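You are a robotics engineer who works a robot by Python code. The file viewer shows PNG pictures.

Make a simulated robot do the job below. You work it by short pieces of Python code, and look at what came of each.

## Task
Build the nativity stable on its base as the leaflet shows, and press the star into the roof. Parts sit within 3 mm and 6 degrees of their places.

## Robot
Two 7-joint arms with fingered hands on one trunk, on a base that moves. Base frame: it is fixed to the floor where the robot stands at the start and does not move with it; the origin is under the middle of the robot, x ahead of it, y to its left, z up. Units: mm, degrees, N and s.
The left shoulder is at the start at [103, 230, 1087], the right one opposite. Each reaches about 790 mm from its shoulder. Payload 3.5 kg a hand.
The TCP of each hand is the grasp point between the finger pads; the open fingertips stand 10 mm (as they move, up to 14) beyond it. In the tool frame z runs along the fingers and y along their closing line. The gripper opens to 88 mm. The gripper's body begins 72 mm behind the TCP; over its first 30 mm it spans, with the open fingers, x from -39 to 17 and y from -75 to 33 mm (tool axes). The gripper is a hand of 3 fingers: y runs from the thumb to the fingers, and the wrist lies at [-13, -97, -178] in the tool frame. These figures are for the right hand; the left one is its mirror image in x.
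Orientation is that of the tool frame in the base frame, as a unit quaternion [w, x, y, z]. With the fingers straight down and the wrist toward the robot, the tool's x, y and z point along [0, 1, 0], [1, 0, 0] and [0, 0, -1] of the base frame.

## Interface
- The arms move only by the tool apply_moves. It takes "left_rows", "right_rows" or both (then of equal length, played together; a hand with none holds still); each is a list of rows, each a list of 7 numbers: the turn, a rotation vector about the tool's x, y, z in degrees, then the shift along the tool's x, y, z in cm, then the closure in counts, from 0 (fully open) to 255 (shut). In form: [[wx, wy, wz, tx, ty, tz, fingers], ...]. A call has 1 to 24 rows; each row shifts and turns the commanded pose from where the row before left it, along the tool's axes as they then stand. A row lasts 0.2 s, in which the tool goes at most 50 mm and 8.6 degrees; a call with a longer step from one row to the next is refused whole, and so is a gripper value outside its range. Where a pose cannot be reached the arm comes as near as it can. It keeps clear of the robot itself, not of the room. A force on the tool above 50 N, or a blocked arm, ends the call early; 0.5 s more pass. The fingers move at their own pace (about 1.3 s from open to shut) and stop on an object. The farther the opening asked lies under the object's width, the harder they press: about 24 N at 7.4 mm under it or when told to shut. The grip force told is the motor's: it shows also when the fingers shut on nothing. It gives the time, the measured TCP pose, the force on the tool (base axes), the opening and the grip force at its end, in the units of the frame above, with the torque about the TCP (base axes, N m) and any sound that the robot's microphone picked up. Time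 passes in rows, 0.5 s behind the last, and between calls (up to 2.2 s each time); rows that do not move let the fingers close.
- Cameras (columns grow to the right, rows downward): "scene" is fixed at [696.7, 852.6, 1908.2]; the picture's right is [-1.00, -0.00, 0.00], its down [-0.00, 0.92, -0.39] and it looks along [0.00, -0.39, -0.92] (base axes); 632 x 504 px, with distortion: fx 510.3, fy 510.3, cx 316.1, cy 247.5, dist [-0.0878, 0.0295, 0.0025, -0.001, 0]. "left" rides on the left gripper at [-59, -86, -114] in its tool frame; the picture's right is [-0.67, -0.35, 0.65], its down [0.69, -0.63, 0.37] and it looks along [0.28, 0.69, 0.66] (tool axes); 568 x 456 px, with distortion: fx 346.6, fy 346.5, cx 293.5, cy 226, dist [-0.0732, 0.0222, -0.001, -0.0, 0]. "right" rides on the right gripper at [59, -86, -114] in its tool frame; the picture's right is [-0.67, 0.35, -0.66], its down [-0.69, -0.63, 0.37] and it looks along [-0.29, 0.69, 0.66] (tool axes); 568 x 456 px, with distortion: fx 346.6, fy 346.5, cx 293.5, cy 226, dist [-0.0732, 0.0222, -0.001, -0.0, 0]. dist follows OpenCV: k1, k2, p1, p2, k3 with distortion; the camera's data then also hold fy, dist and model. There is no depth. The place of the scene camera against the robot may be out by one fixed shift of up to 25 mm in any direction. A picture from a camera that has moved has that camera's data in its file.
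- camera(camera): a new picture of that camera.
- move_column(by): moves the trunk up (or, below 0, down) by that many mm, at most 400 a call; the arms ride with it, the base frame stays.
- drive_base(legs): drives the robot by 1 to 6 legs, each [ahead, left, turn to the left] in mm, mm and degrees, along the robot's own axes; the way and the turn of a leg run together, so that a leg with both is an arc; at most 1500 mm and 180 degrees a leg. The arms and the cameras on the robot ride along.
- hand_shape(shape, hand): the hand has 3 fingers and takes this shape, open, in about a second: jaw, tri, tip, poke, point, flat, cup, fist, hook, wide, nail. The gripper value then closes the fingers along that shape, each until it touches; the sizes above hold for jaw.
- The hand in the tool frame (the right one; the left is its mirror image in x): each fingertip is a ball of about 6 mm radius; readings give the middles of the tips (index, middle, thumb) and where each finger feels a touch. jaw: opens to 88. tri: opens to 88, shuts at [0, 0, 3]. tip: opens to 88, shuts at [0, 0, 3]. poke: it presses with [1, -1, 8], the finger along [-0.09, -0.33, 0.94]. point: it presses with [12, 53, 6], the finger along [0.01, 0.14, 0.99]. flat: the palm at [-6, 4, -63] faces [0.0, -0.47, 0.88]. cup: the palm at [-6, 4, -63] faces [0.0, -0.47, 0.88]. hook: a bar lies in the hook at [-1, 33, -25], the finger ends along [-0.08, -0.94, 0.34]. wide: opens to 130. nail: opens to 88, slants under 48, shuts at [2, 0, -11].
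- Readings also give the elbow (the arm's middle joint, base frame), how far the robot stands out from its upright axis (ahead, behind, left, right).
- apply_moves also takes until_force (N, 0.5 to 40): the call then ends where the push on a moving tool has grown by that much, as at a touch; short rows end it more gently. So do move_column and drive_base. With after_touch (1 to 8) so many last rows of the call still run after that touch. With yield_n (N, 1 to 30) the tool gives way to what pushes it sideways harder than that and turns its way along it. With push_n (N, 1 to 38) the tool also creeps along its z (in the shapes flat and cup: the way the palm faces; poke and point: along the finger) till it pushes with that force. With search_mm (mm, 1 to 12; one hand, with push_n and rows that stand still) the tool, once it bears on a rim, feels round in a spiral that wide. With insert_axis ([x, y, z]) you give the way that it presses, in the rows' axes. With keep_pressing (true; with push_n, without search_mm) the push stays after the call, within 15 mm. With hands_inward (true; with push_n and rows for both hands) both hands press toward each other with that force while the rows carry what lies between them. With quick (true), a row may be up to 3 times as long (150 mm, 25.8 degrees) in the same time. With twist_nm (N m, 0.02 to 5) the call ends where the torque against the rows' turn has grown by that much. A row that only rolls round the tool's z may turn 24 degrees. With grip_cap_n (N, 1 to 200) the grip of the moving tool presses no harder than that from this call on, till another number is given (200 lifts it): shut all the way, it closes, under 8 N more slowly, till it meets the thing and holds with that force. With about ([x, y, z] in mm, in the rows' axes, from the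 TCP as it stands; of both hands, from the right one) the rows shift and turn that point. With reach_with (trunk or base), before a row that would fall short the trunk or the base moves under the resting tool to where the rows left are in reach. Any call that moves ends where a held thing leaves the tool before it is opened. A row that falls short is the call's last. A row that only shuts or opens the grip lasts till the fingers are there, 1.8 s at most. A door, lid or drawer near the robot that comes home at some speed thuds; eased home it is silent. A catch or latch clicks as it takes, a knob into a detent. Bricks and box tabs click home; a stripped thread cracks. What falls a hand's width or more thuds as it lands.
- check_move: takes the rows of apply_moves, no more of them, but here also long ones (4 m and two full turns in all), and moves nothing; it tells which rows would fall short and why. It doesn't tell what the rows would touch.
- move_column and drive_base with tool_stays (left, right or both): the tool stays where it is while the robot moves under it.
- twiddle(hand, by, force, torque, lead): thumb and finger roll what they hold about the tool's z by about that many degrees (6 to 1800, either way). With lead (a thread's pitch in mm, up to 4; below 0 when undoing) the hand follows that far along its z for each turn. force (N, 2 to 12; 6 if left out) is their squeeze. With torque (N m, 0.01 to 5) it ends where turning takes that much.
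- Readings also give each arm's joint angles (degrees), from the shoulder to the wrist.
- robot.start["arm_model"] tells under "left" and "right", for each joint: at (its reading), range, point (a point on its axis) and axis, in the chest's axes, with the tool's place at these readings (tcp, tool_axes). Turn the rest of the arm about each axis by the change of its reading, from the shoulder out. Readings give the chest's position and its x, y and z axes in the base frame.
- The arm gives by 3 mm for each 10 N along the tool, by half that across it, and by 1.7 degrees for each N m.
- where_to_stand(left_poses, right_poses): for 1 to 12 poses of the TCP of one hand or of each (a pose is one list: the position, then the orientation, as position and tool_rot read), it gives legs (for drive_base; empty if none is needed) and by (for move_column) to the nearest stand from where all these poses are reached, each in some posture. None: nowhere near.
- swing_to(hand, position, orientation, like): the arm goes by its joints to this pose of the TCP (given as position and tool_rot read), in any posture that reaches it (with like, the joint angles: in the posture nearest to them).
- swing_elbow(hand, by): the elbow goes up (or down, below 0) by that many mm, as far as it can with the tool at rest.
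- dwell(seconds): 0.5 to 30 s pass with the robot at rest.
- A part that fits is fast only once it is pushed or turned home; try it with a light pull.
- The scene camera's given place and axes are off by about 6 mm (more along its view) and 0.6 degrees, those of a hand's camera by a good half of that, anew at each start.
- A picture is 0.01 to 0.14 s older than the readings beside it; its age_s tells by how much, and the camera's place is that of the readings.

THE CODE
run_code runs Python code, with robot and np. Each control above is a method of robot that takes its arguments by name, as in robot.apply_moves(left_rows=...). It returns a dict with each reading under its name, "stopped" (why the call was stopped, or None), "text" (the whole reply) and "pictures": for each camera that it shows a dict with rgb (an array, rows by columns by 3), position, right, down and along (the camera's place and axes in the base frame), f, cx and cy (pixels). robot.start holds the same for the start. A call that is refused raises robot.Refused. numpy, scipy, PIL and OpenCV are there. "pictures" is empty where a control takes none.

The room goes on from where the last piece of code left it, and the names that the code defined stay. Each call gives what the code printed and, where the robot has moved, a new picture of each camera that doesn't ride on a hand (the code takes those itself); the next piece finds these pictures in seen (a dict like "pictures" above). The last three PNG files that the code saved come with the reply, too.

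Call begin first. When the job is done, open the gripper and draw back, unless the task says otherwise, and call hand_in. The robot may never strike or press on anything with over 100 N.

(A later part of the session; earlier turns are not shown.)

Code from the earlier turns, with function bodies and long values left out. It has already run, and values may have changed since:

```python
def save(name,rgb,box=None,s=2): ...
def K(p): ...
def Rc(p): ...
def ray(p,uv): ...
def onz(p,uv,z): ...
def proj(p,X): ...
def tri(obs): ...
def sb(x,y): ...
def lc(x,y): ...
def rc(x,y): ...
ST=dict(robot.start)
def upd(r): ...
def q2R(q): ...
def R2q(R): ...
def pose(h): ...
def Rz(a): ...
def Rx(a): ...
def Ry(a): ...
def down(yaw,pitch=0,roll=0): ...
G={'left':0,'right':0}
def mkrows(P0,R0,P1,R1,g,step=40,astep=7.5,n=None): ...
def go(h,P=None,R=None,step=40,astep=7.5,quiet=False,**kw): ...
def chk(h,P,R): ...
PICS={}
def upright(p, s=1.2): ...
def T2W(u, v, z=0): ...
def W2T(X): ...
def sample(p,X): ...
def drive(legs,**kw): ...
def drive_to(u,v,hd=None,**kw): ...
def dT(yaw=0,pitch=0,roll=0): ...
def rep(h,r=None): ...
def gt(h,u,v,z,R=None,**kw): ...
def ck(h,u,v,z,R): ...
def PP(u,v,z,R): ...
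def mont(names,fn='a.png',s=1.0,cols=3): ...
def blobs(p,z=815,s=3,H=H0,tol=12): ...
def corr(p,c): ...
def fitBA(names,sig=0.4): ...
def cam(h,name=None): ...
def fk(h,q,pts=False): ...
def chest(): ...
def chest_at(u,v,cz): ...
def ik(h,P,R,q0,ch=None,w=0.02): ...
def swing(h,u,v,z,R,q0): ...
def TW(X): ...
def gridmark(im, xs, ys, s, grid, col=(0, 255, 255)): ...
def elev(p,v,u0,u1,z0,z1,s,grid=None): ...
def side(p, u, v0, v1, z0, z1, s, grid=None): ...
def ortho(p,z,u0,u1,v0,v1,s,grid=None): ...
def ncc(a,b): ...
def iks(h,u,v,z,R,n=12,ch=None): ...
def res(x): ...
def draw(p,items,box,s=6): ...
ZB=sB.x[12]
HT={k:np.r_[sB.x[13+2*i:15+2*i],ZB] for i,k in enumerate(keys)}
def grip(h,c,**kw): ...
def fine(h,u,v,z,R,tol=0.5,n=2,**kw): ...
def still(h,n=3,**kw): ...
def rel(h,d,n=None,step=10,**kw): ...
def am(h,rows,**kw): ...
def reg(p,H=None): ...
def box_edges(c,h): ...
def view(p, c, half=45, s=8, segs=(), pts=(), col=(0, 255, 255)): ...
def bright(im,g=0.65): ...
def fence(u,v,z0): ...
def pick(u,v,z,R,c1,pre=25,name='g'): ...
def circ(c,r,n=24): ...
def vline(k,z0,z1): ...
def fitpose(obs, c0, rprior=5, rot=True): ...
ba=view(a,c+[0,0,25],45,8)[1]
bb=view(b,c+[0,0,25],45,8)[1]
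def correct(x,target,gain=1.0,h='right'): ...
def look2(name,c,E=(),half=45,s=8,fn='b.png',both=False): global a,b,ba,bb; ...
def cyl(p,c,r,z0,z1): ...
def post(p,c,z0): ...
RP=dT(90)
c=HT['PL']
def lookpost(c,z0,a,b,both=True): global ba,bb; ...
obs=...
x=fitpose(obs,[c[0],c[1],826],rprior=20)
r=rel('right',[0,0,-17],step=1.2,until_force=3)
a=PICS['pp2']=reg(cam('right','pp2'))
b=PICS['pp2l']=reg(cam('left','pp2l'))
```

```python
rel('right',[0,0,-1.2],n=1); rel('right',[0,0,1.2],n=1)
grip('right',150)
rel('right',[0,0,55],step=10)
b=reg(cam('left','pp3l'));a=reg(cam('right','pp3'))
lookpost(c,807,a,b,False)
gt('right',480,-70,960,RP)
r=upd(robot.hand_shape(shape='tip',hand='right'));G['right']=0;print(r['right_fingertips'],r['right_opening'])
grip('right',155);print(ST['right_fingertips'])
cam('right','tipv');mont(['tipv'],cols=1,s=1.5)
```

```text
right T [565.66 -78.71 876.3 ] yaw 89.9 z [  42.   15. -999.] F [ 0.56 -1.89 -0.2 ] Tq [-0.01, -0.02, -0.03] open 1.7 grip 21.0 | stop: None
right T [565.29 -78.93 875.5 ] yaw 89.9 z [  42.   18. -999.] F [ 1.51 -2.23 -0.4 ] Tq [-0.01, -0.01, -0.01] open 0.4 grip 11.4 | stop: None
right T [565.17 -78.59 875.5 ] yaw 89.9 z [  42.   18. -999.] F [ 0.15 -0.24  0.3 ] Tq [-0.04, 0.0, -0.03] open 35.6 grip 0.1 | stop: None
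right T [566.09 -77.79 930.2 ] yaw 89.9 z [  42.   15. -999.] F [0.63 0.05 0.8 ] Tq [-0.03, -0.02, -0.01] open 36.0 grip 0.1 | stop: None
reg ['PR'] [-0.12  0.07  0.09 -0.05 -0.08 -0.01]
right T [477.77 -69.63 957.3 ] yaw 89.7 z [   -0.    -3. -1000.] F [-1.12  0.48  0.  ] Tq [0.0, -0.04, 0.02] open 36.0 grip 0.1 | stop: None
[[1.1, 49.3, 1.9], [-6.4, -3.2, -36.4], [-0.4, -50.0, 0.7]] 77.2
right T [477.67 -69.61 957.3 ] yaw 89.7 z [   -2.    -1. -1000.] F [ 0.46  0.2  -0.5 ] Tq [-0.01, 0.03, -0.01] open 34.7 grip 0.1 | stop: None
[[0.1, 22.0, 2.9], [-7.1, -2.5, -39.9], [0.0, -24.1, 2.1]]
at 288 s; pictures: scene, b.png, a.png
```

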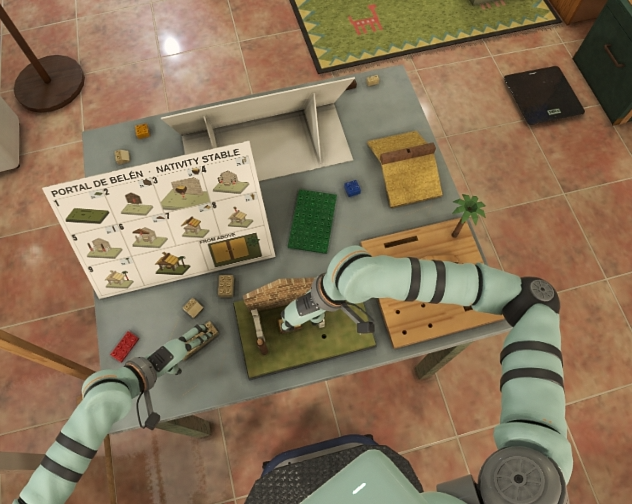

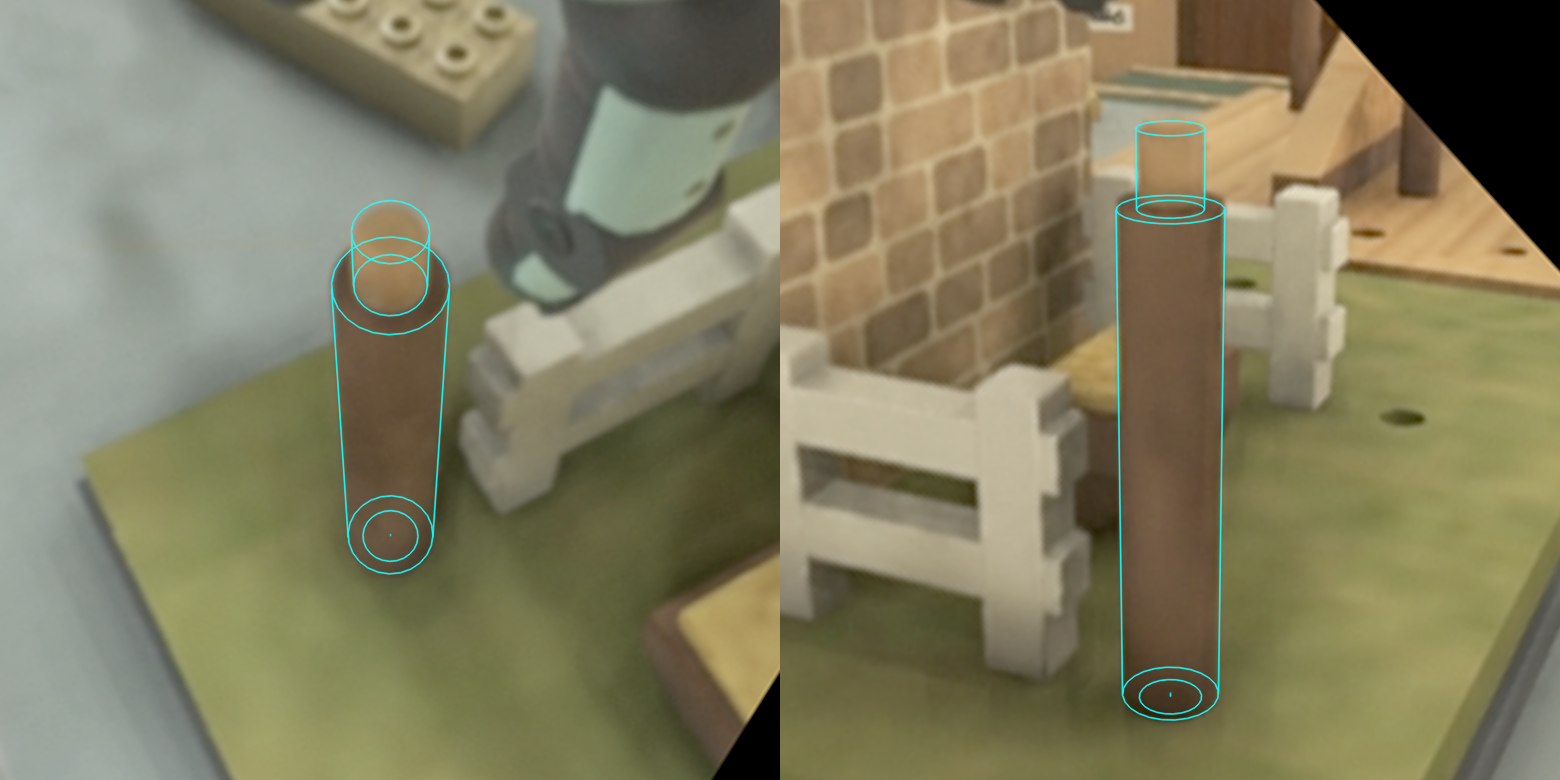

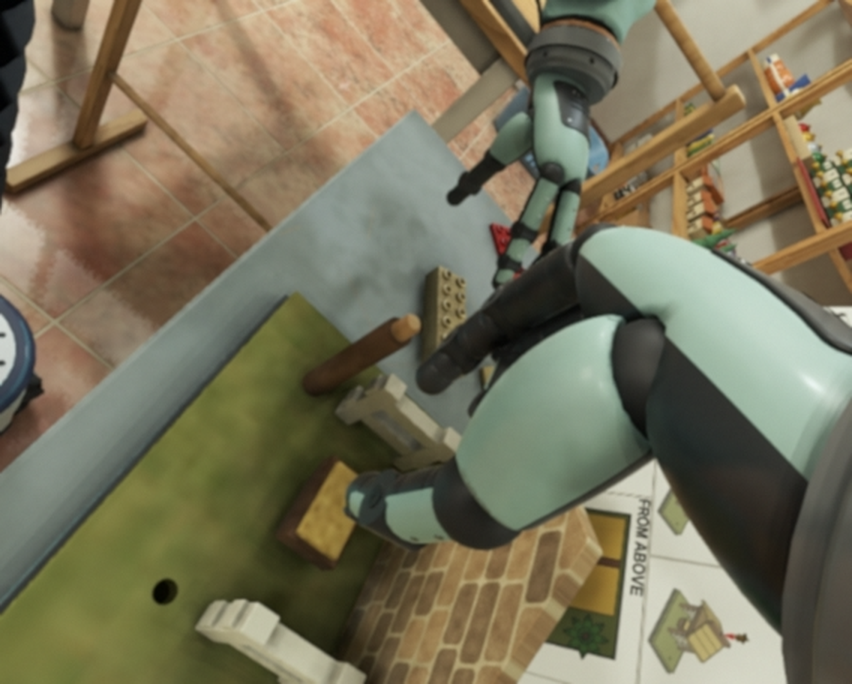

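```python
gt('right',200,-130,945,RP)
fine('right',200,-140,912,RP)
gt('right',200,-140,873,RP,step=6,until_force=3)
fine('right',200,-140,873,RP)
a=cam('right','pg0');P,R=pose('right');t=W2T(P)
im,ba=view(a,[200,-140,845],55,7,post(a,[200,-140.3],799))
im2,_=view(a,[200,-140,845],55,7)
mont([bright(im),bright(im2)],cols=2)
```

```text
right T [ 200.23 -132.08  947.4 ] yaw 90.3 z [    2.     1. -1000.] F [ 0.44 -0.31 -0.9 ] Tq [0.0, 0.03, 0.01] open 34.5 grip 0.1 | stop: None
right T [ 199.81 -139.6   913.2 ] yaw 90.3 z [    0.     3. -1000.] F [ 0.46 -0.63  0.2 ] Tq [-0.01, -0.01, -0.04] open 34.5 grip 0.0 | stop: None
right T [ 202.02 -139.01  872.1 ] yaw 89.9 z [    2.     7. -1000.] F [ 0.17  1.09 -0.5 ] Tq [0.0, -0.01, -0.03] open 34.5 grip 0.1 | stop: None
right T [ 199.3  -139.16  873.8 ] yaw 90.3 z [    0.     0. -1000.] F [ 0.2  -0.46  0.  ] Tq [-0.01, -0.01, 0.04] open 34.5 grip 0.2 | stop: None
at 297 s; pictures: scene, a.png
```

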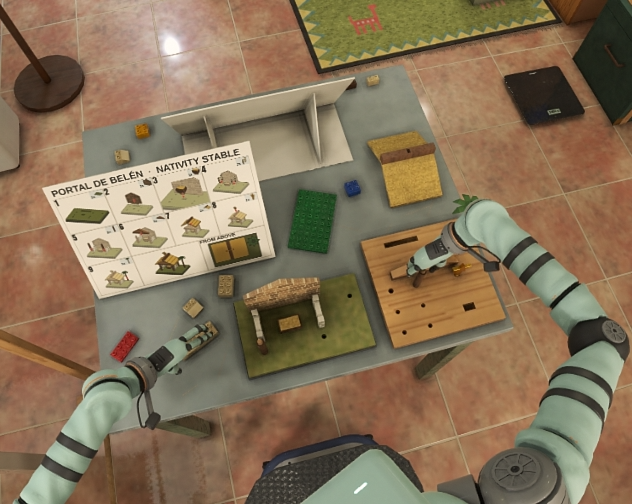

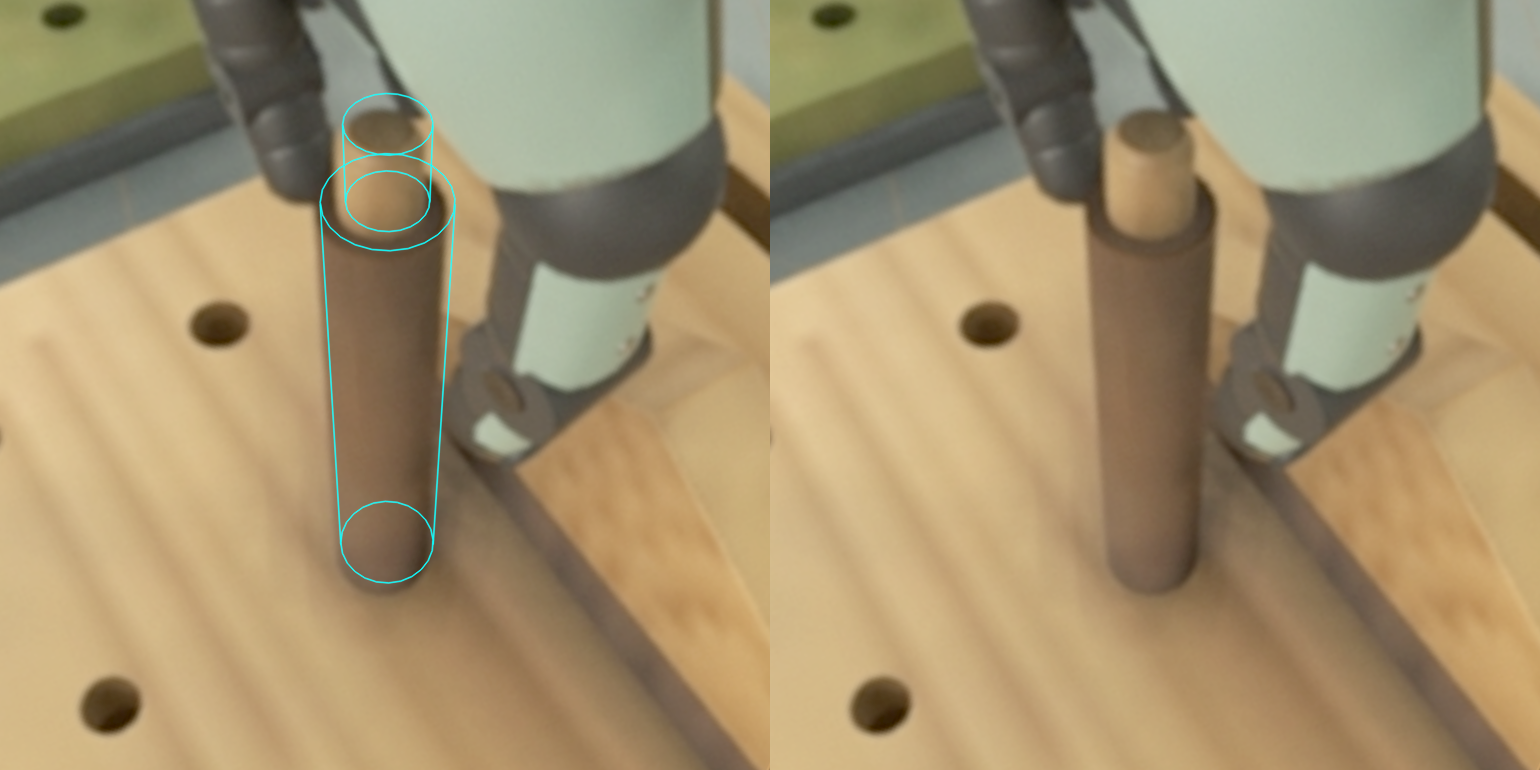

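```python
grip('right',190,grip_cap_n=14);grip('right',255);r=still('right');print(r.get('right_touch'),r['right_mean force'],r['right_fingertips'])
cam('right','pg1')
if r['right_grip_force']>8:
    rel('right',[0,0,16],step=3,until_force=10)
    r=rel('right',[0,0,30],step=10); print(r['right_touch'])
cam('right','pg2')
mont(['pg0','pg1','pg2'],cols=3,s=1)
```

```text
right T [ 199.38 -139.28  874.2 ] yaw 90.3 z [    3.    -0. -1000.] F [0.44 0.51 0.1 ] Tq [-0.02, -0.01, 0.0] open 21.4 grip 0.1 | stop: None
right T [ 199.47 -139.31  874.2 ] yaw 90.3 z [    3.    -0. -1000.] F [0.56 0.17 0.3 ] Tq [-0.01, 0.02, 0.04] open 12.0 grip 13.9 | stop: None
right T [ 199.47 -139.31  874.2 ] yaw 90.3 z [    2.     1. -1000.] F [-0.41  0.82  0.2 ] Tq [0.0, 0.0, -0.03] open 11.4 grip 13.5 | stop: None
[[0.3, 9.1, 2.7], None, [0.8, -7.7, 1.2]] [0.07, 0.08, -0.17] [[-0.8, 11.2, 3.1], [-6.8, -1.8, -48.5], [-0.1, -11.1, 1.9]]
right T [ 199.91 -141.68  889.7 ] yaw 90.3 z [    2.     1. -1000.] F [-0.44  0.31  0.8 ] Tq [0.02, -0.02, -0.01] open 11.4 grip 13.8 | stop: None
right T [ 199.55 -140.66  921.1 ] yaw 90.4 z [    1.    -2. -1000.] F [ 0.24  0.56 -0.1 ] Tq [-0.04, 0.03, -0.02] open 11.4 grip 13.5 | stop: None
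[[0.1, 8.8, 3.1], None, [0.9, -7.1, 2.2]]
at 303 s; pictures: scene, a.png
```

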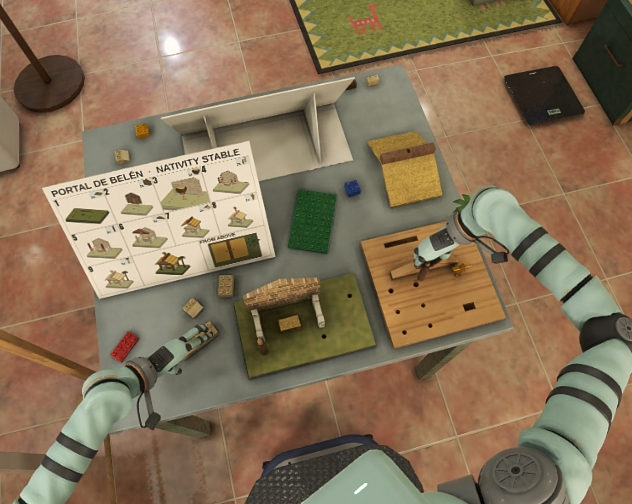

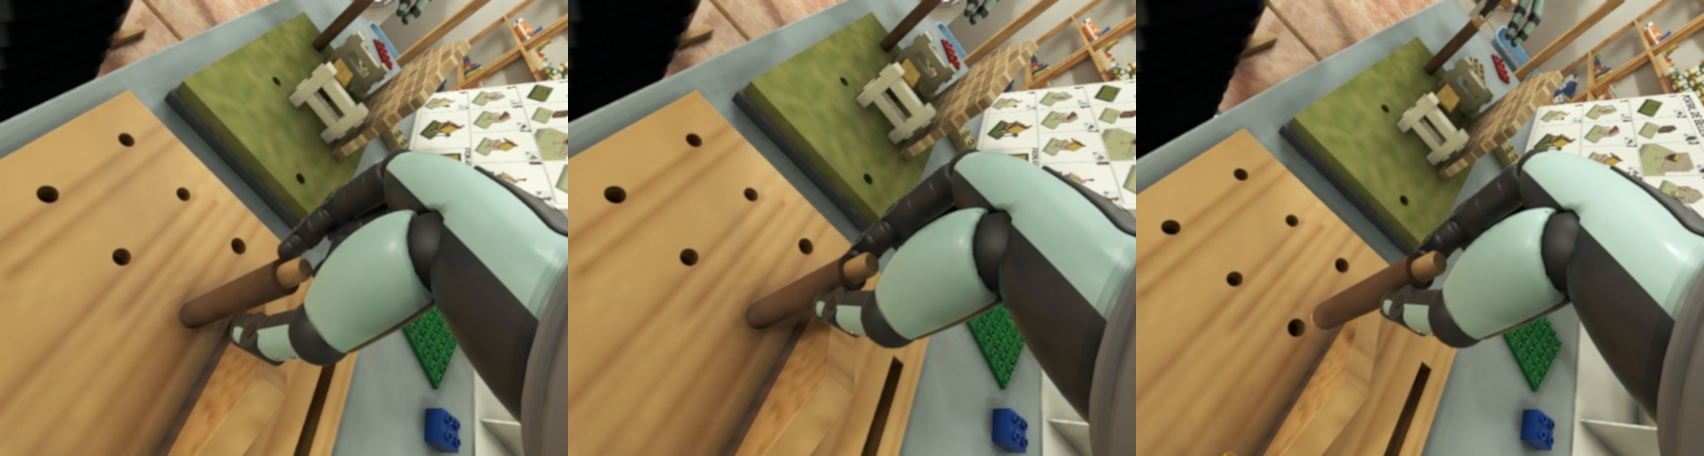

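```python
gt('left',690,-30,885,dT(-50,18))
gt('left',635,0,885,dT(-45,15))
gt('right',240,-90,950,RP,step=15)
gt('right',425,-60,945,RP,step=15)
r=fine('right',433,-73,900,RP,step=8); print(r['right_touch'])
c=HT['PR']
a=PICS['pq0']=reg(cam('right','pq0'));b=PICS['pq0l']=reg(cam('left','pq0l'))
lookpost(c,825,a,b)
```

```text
left T [689.82 -30.33 884.5 ] yaw -50.1 z [-232. -204. -951.] F [ 0.58 -0.14 -0.1 ] Tq [-0.05, 0.05, -0.01] open 87.8 grip 0.1 | stop: None
left T [633.55   0.39 885.8 ] yaw -45.1 z [-186. -180. -966.] F [-0.22 -0.87 -0.3 ] Tq [-0.01, -0.03, 0.0] open 87.8 grip 0.1 | stop: None
right T [238.99 -89.54 948.4 ] yaw 89.9 z [   -2.    -7. -1000.] F [ 0.19 -0.05 -0.4 ] Tq [0.0, 0.0, 0.01] open 11.0 grip 14.1 | stop: None
right T [425.14 -61.24 945.8 ] yaw 89.9 z [   -2.    -4. -1000.] F [0.29 0.34 0.3 ] Tq [0.01, 0.0, 0.01] open 11.5 grip 14.3 | stop: None
right T [431.11 -73.33 898.2 ] yaw 90.2 z [    1.    -7. -1000.] F [ 0.82  0.   -1.6 ] Tq [0.01, 0.0, 0.01] open 10.3 grip 13.8 | stop: None
[[1.3, 6.9, 3.2], None, [1.0, -6.2, 1.9]]
reg ['PR'] [-0.19  0.13  0.09 -0.08 -0.11 -0.01]
at 312 s; pictures: scene, b.png
```

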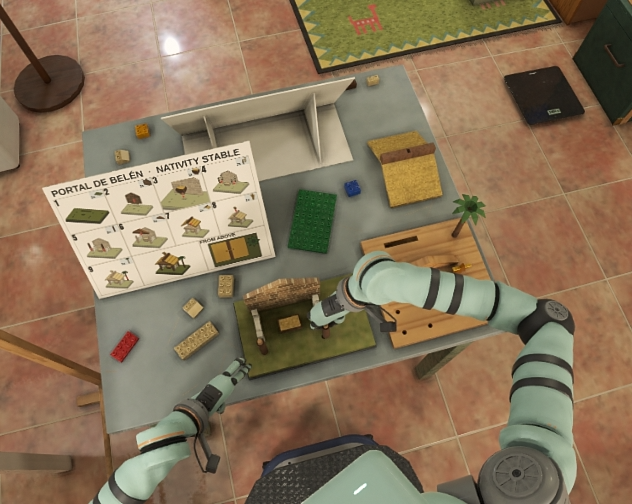

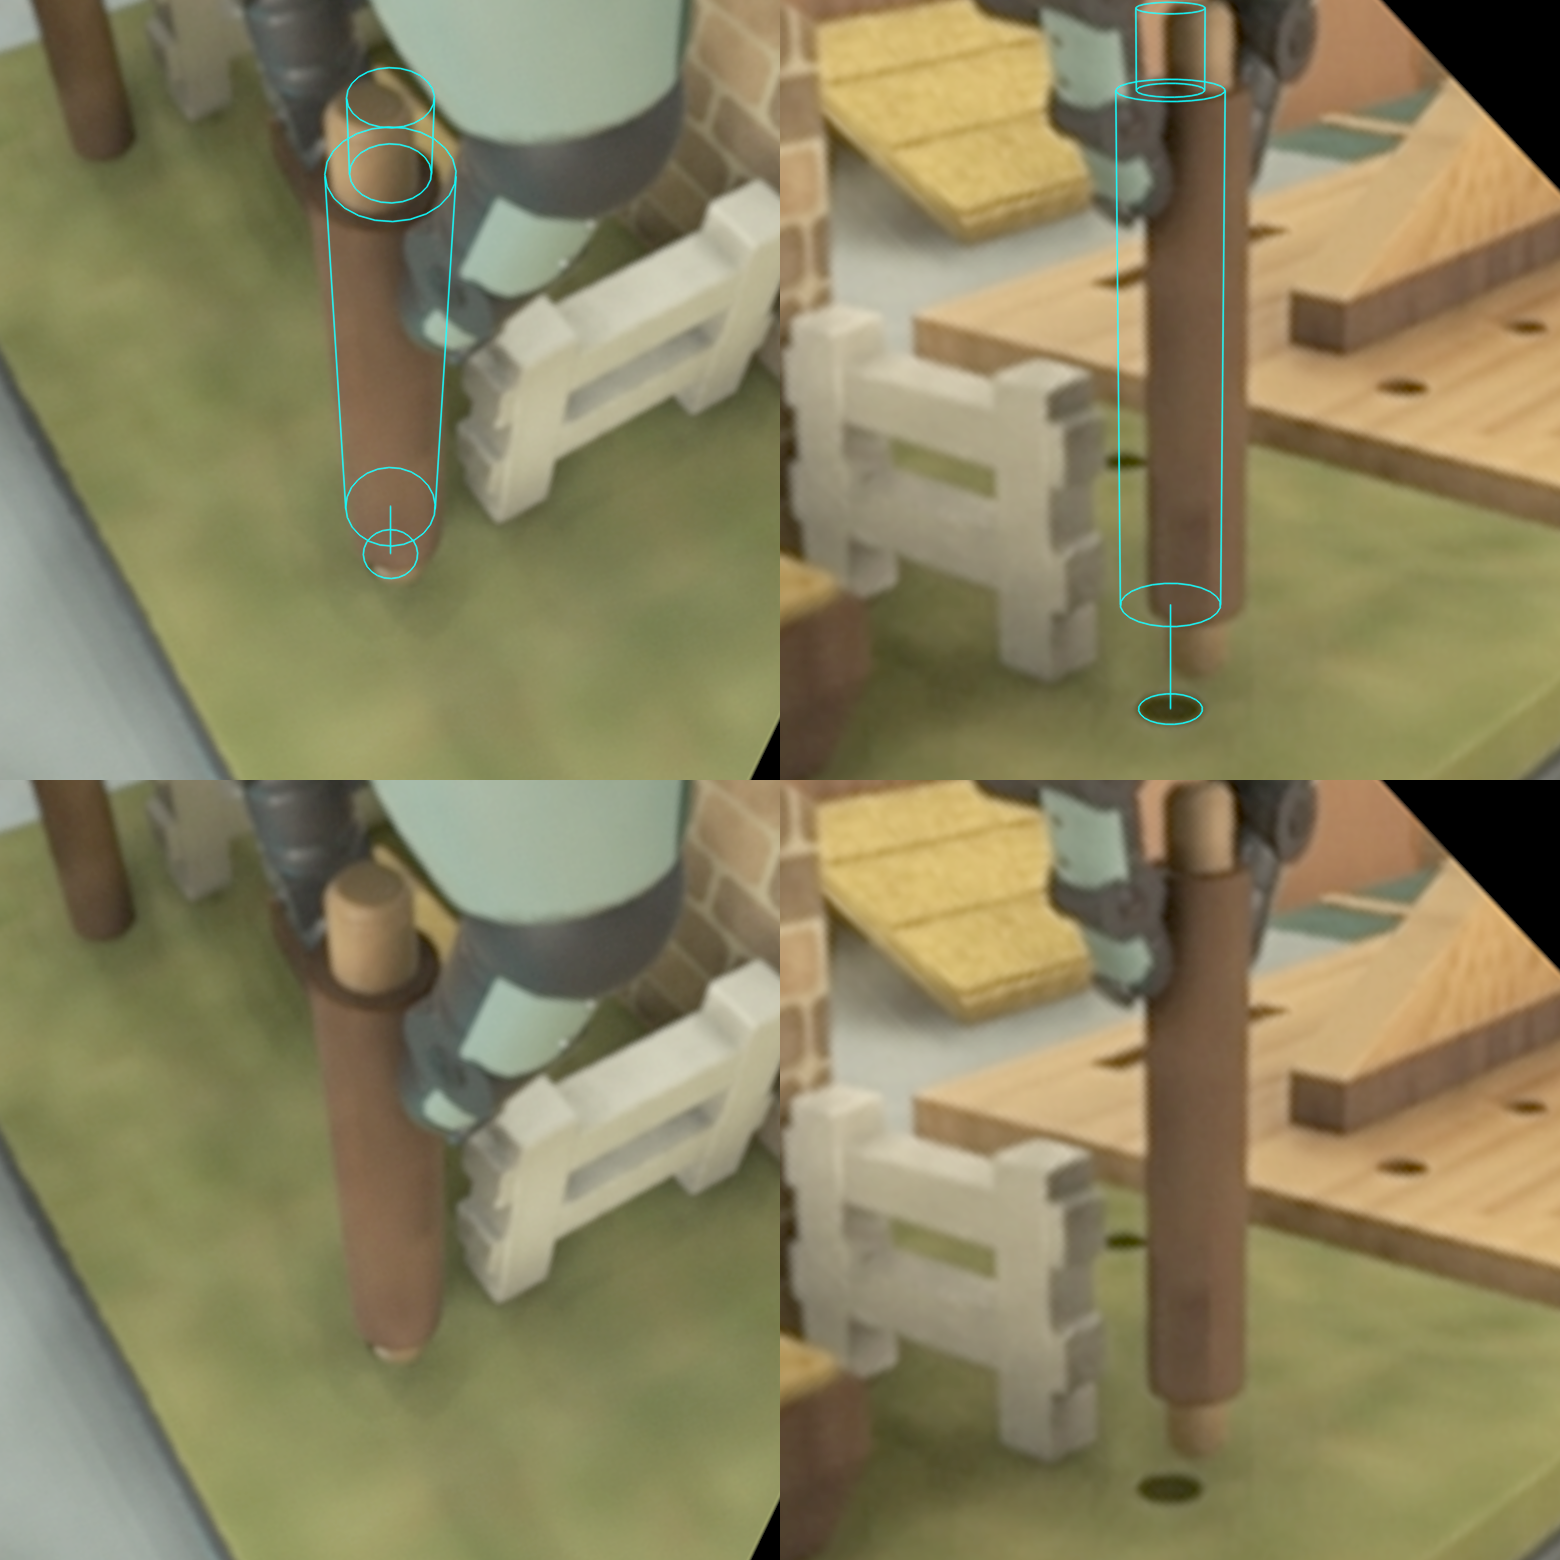

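```python
obs=[(a,ba(396,531),(0,0,0)),(a,ba(374,184),(0,0,83)),(a,ba(369,103),(0,0,95)),(b,bb(416,604),(0,0,0)),(b,bb(417,90),(0,0,83))]
x=fitpose(obs,[c[0],c[1],826],rprior=20);print(c)
x[5]=0
correct(x,[c[0],c[1],821],gain=0.9)
a=PICS['pq1']=reg(cam('right','pq1'));b=PICS['pq1l']=reg(cam('left','pq1l'))
lookpost(c,821,a,b)
```

```text
pos [428.14 -71.03 825.37] rot [-0.64  2.69  0.  ] rms px 0.77
[432.93 -73.   806.29]
to [432.82 -76.03 893.86]
right T [432.28 -75.68 895.  ] yaw 90.2 z [  44.    2. -999.] F [ 0.03 -0.73  0.3 ] Tq [-0.02, 0.0, 0.0] open 10.3 grip 13.9 | stop: None
at 313 s; pictures: scene, b.png
```

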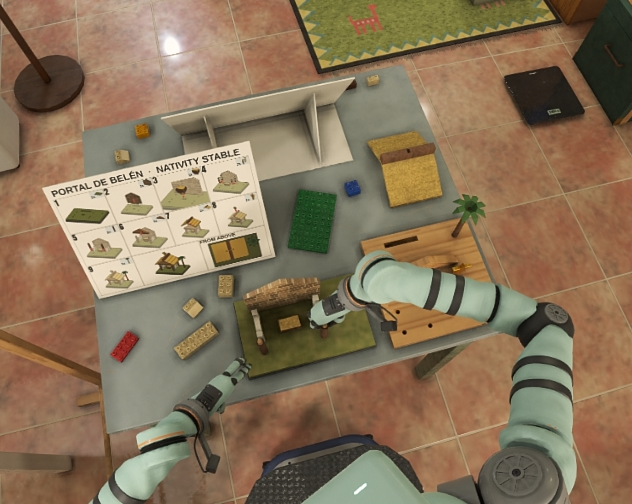

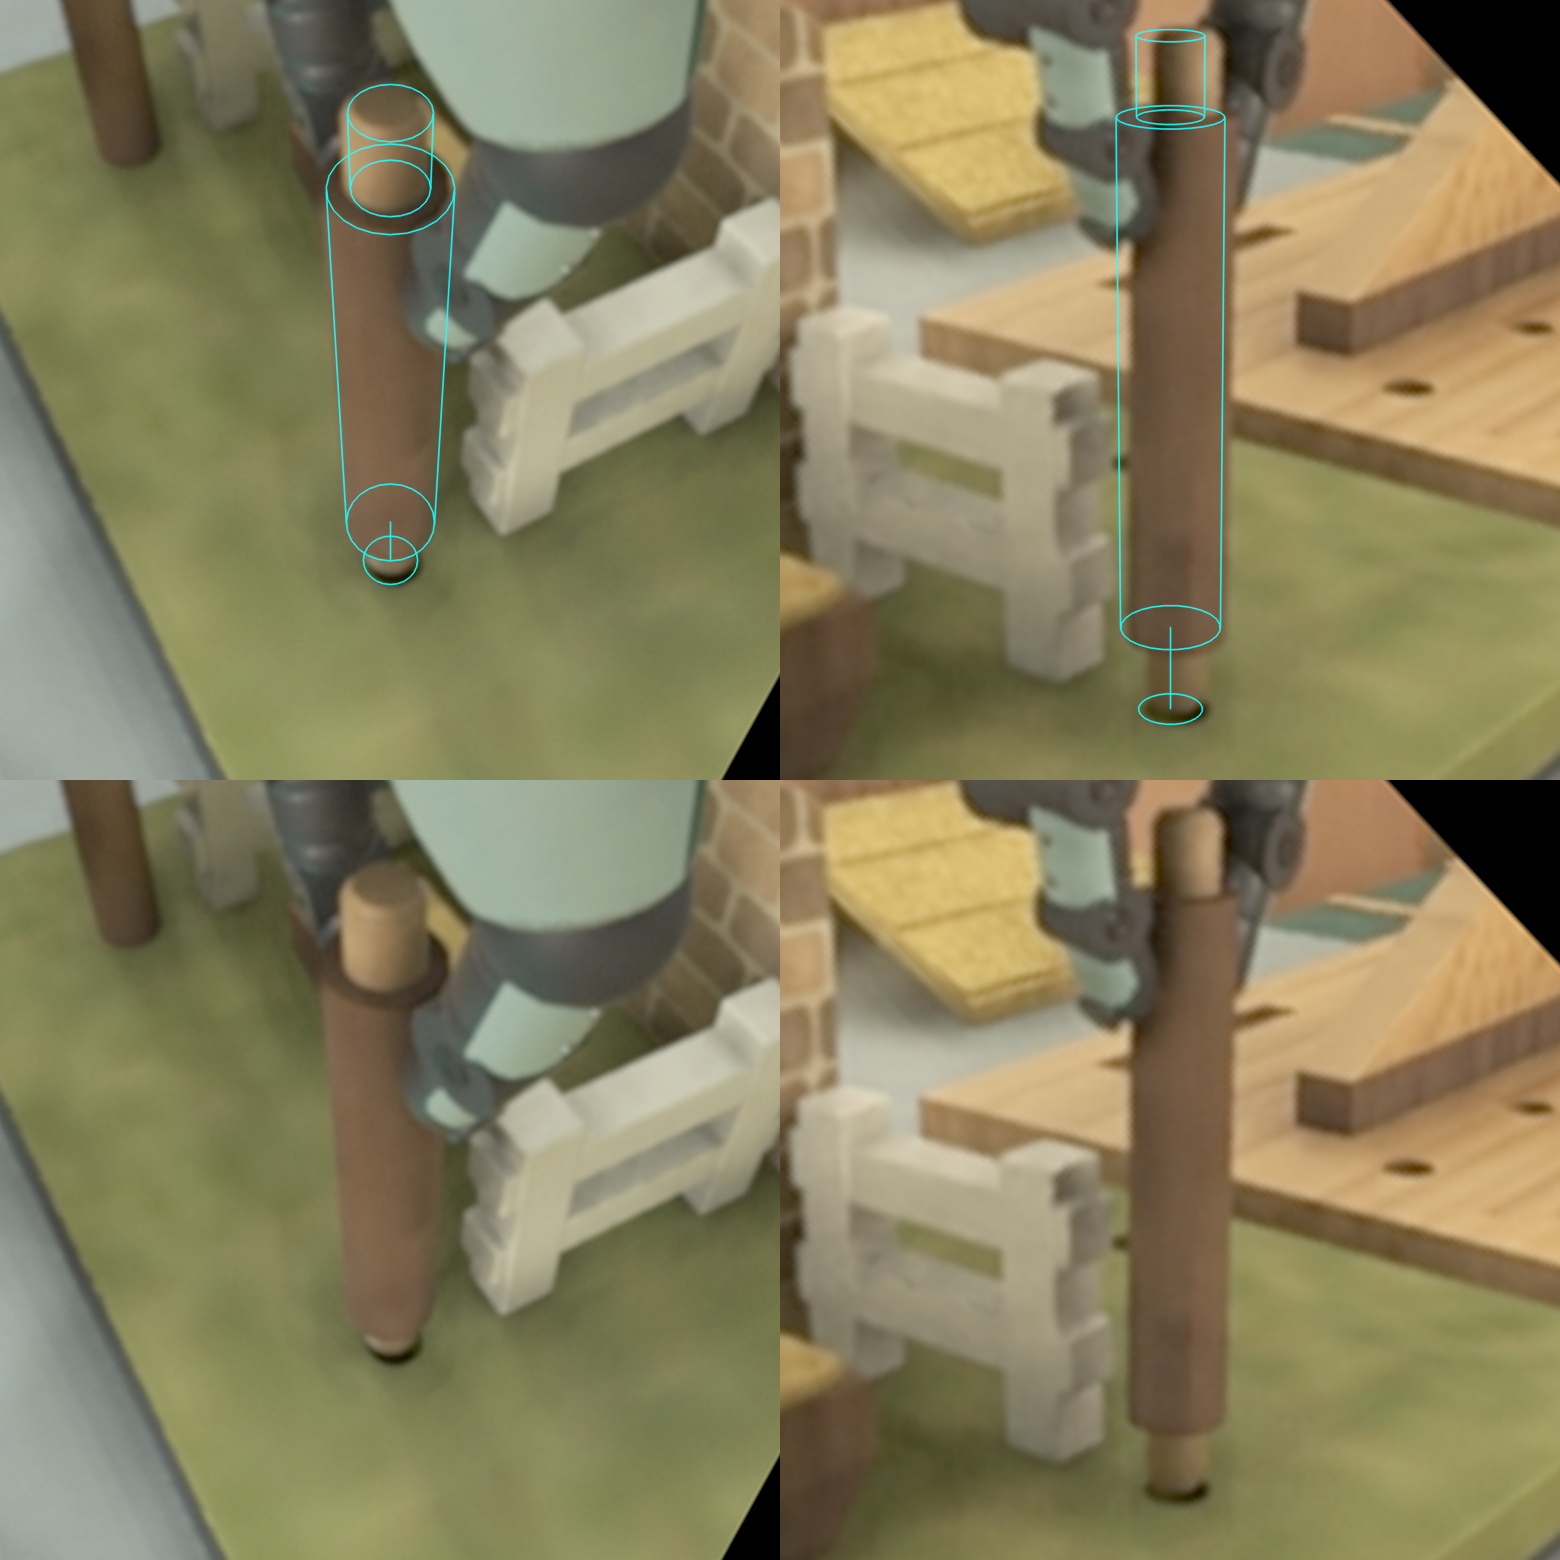

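```python
r=rel('right',[0,0,-18],step=1.2,until_force=3); print(r['right_touch'])
a=PICS['pq2']=reg(cam('right','pq2'));b=PICS['pq2l']=reg(cam('left','pq2l'))
lookpost(c,807,a,b,False)
```

```text
> stopped in row 14 (right hand): the force on the tool changed by as much as was asked; the commanded pose now lies on the row's line, as far along as the tool got
right T [432.02 -76.75 881.7 ] yaw 90.3 z [  44.    2. -999.] F [ 0.54 -0.75  0.  ] Tq [-0.02, 0.01, 0.04] open 10.4 grip 13.8 | stop: stopped in row 14 (right hand): the force on the tool changed by as much as was asked; the commanded pose now lies on the row's line, as far along as the tool got
[[1.1, 7.8, 3.0], None, [1.0, -7.2, 1.5]]
at 316 s; pictures: scene, b.png
```

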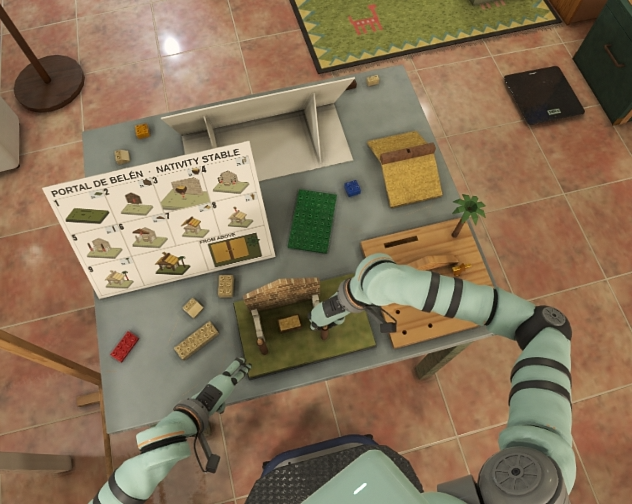

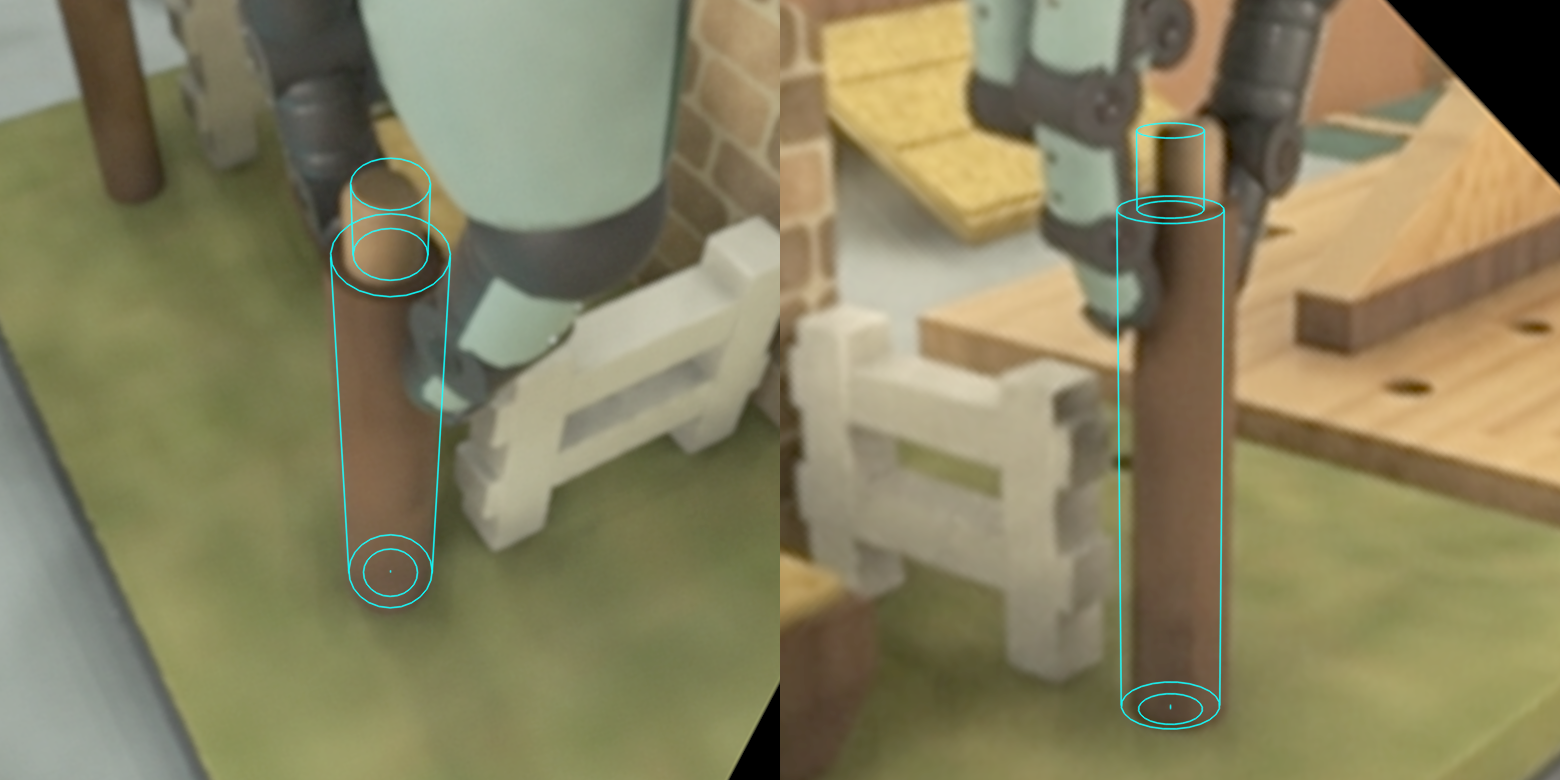

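```python
rel('right',[0,0,-1.2],n=1); rel('right',[0,0,1.2],n=1)
grip('right',150,grip_cap_n=200)
rel('right',[0,0,55],step=10)
b=PICS['pq3l']=cam('left','pq3l');a=PICS['pq3']=reg(cam('right','pq3'))
lookpost(c,807,a,b,False)
gt('right',300,-100,960,dT(45))
r=upd(robot.hand_shape(shape='jaw',hand='right'));G['right']=0
gt('right',170,-120,930,dT(0)); grip('right',120)
gt('right',130,-120,890,dT(0));cam('right','g0')
gt('right',170,-172,900,dT(0));cam('right','g1')
mont(['g0','g1'],cols=2,s=1.4)
```

```text
right T [431.8  -76.38 881.4 ] yaw 90.3 z [  44.    2. -999.] F [ 0.   -1.24  3.2 ] Tq [-0.01, -0.04, 0.0] open 10.4 grip 14.1 | stop: None
right T [432.21 -76.38 881.6 ] yaw 90.3 z [  44.    2. -999.] F [0.53 0.49 1.7 ] Tq [-0.04, 0.02, -0.03] open 10.4 grip 13.9 | stop: None
right T [432.57 -76.16 880.2 ] yaw 90.3 z [  44.    2. -999.] F [ 0.27 -0.17 -0.1 ] Tq [0.0, -0.02, -0.04] open 35.0 grip 0.1 | stop: None
right T [433.32 -76.04 936.  ] yaw 90.2 z [  44.   -1. -999.] F [-0.95 -0.07  0.1 ] Tq [0.01, 0.0, 0.02] open 35.4 grip 0.1 | stop: None
right T [298.89 -99.73 960.4 ] yaw 45.2 z [    6.     8. -1000.] F [-0.05  0.22  0.  ] Tq [0.01, 0.0, -0.01] open 35.4 grip 0.0 | stop: None
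right T [ 168.23 -117.77  931.1 ] yaw -0.2 z [   -7.    -5. -1000.] F [-0.12 -0.07 -0.9 ] Tq [0.03, 0.0, 0.01] open 81.8 grip 0.0 | stop: None
right T [ 168.13 -117.75  931.2 ] yaw -0.2 z [   -4.    -3. -1000.] F [-0.22 -0.46  0.8 ] Tq [0.01, 0.05, 0.04] open 45.6 grip 0.0 | stop: None
right T [ 129.85 -121.35  889.6 ] yaw -0.1 z [   -2.     0. -1000.] F [0.22 0.05 0.  ] Tq [-0.01, -0.03, -0.05] open 46.2 grip 0.1 | stop: None
right T [ 170.04 -173.33  900.2 ] yaw -0.2 z [   -4.     2. -1000.] F [0.41 0.41 0.2 ] Tq [-0.01, 0.01, -0.01] open 46.2 grip 0.1 | stop: None
at 328 s; pictures: scene, b.png, a.png
```

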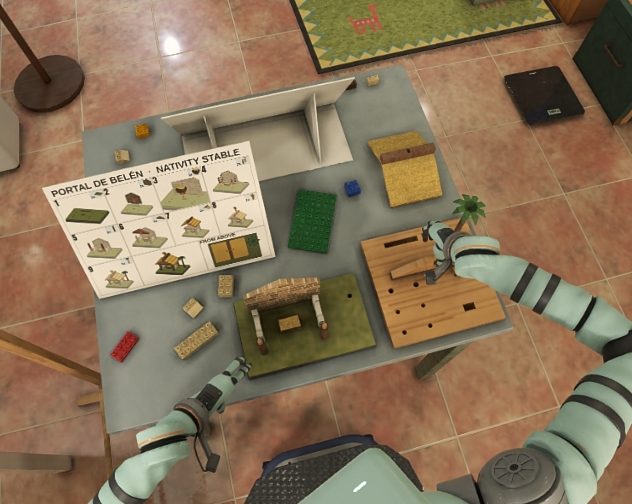

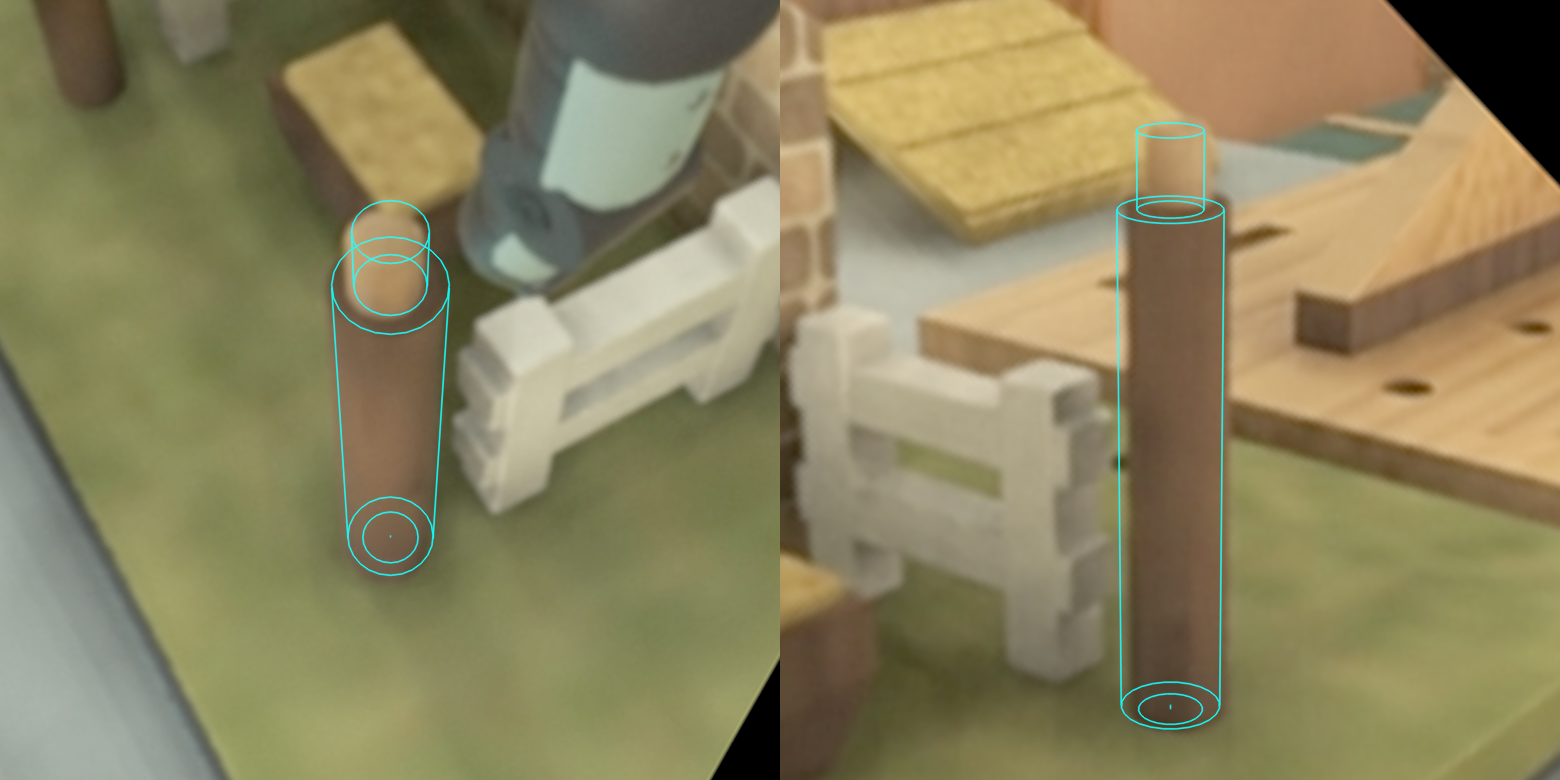

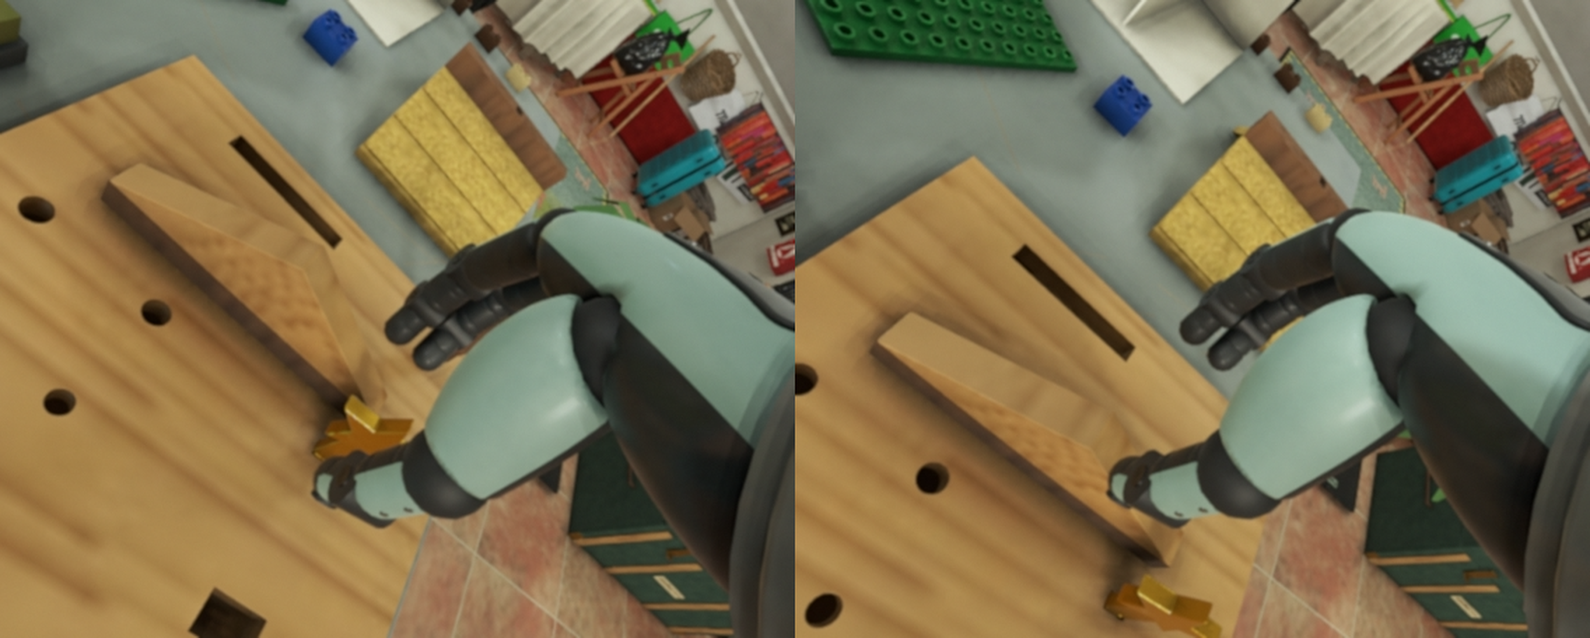

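```python
def gable(u,v,z0,w=80,t=9,hb=13,ha=56):
    prof=[(-w,0),(w,0),(w,hb),(0,ha),(-w,hb)];E=[]
    for s in(-1,1):
        P=[np.array([u+p,v+s*t,z0+q]) for p,q in prof];E+=list(zip(P,P[1:]+P[:1]))+[(P[2],P[4])]
    E+=[(np.array([u+p,v-t,z0+q]),np.array([u+p,v+t,z0+q])) for p,q in prof];return E
E=gable(170,-173,799)
mont([view(PICS[n],[170,-173,820],95,4.2,E)[0][150:620] for n in['g0','g1','b7','b1']],cols=2)
```

```text
at 328 s; pictures: a.png
```

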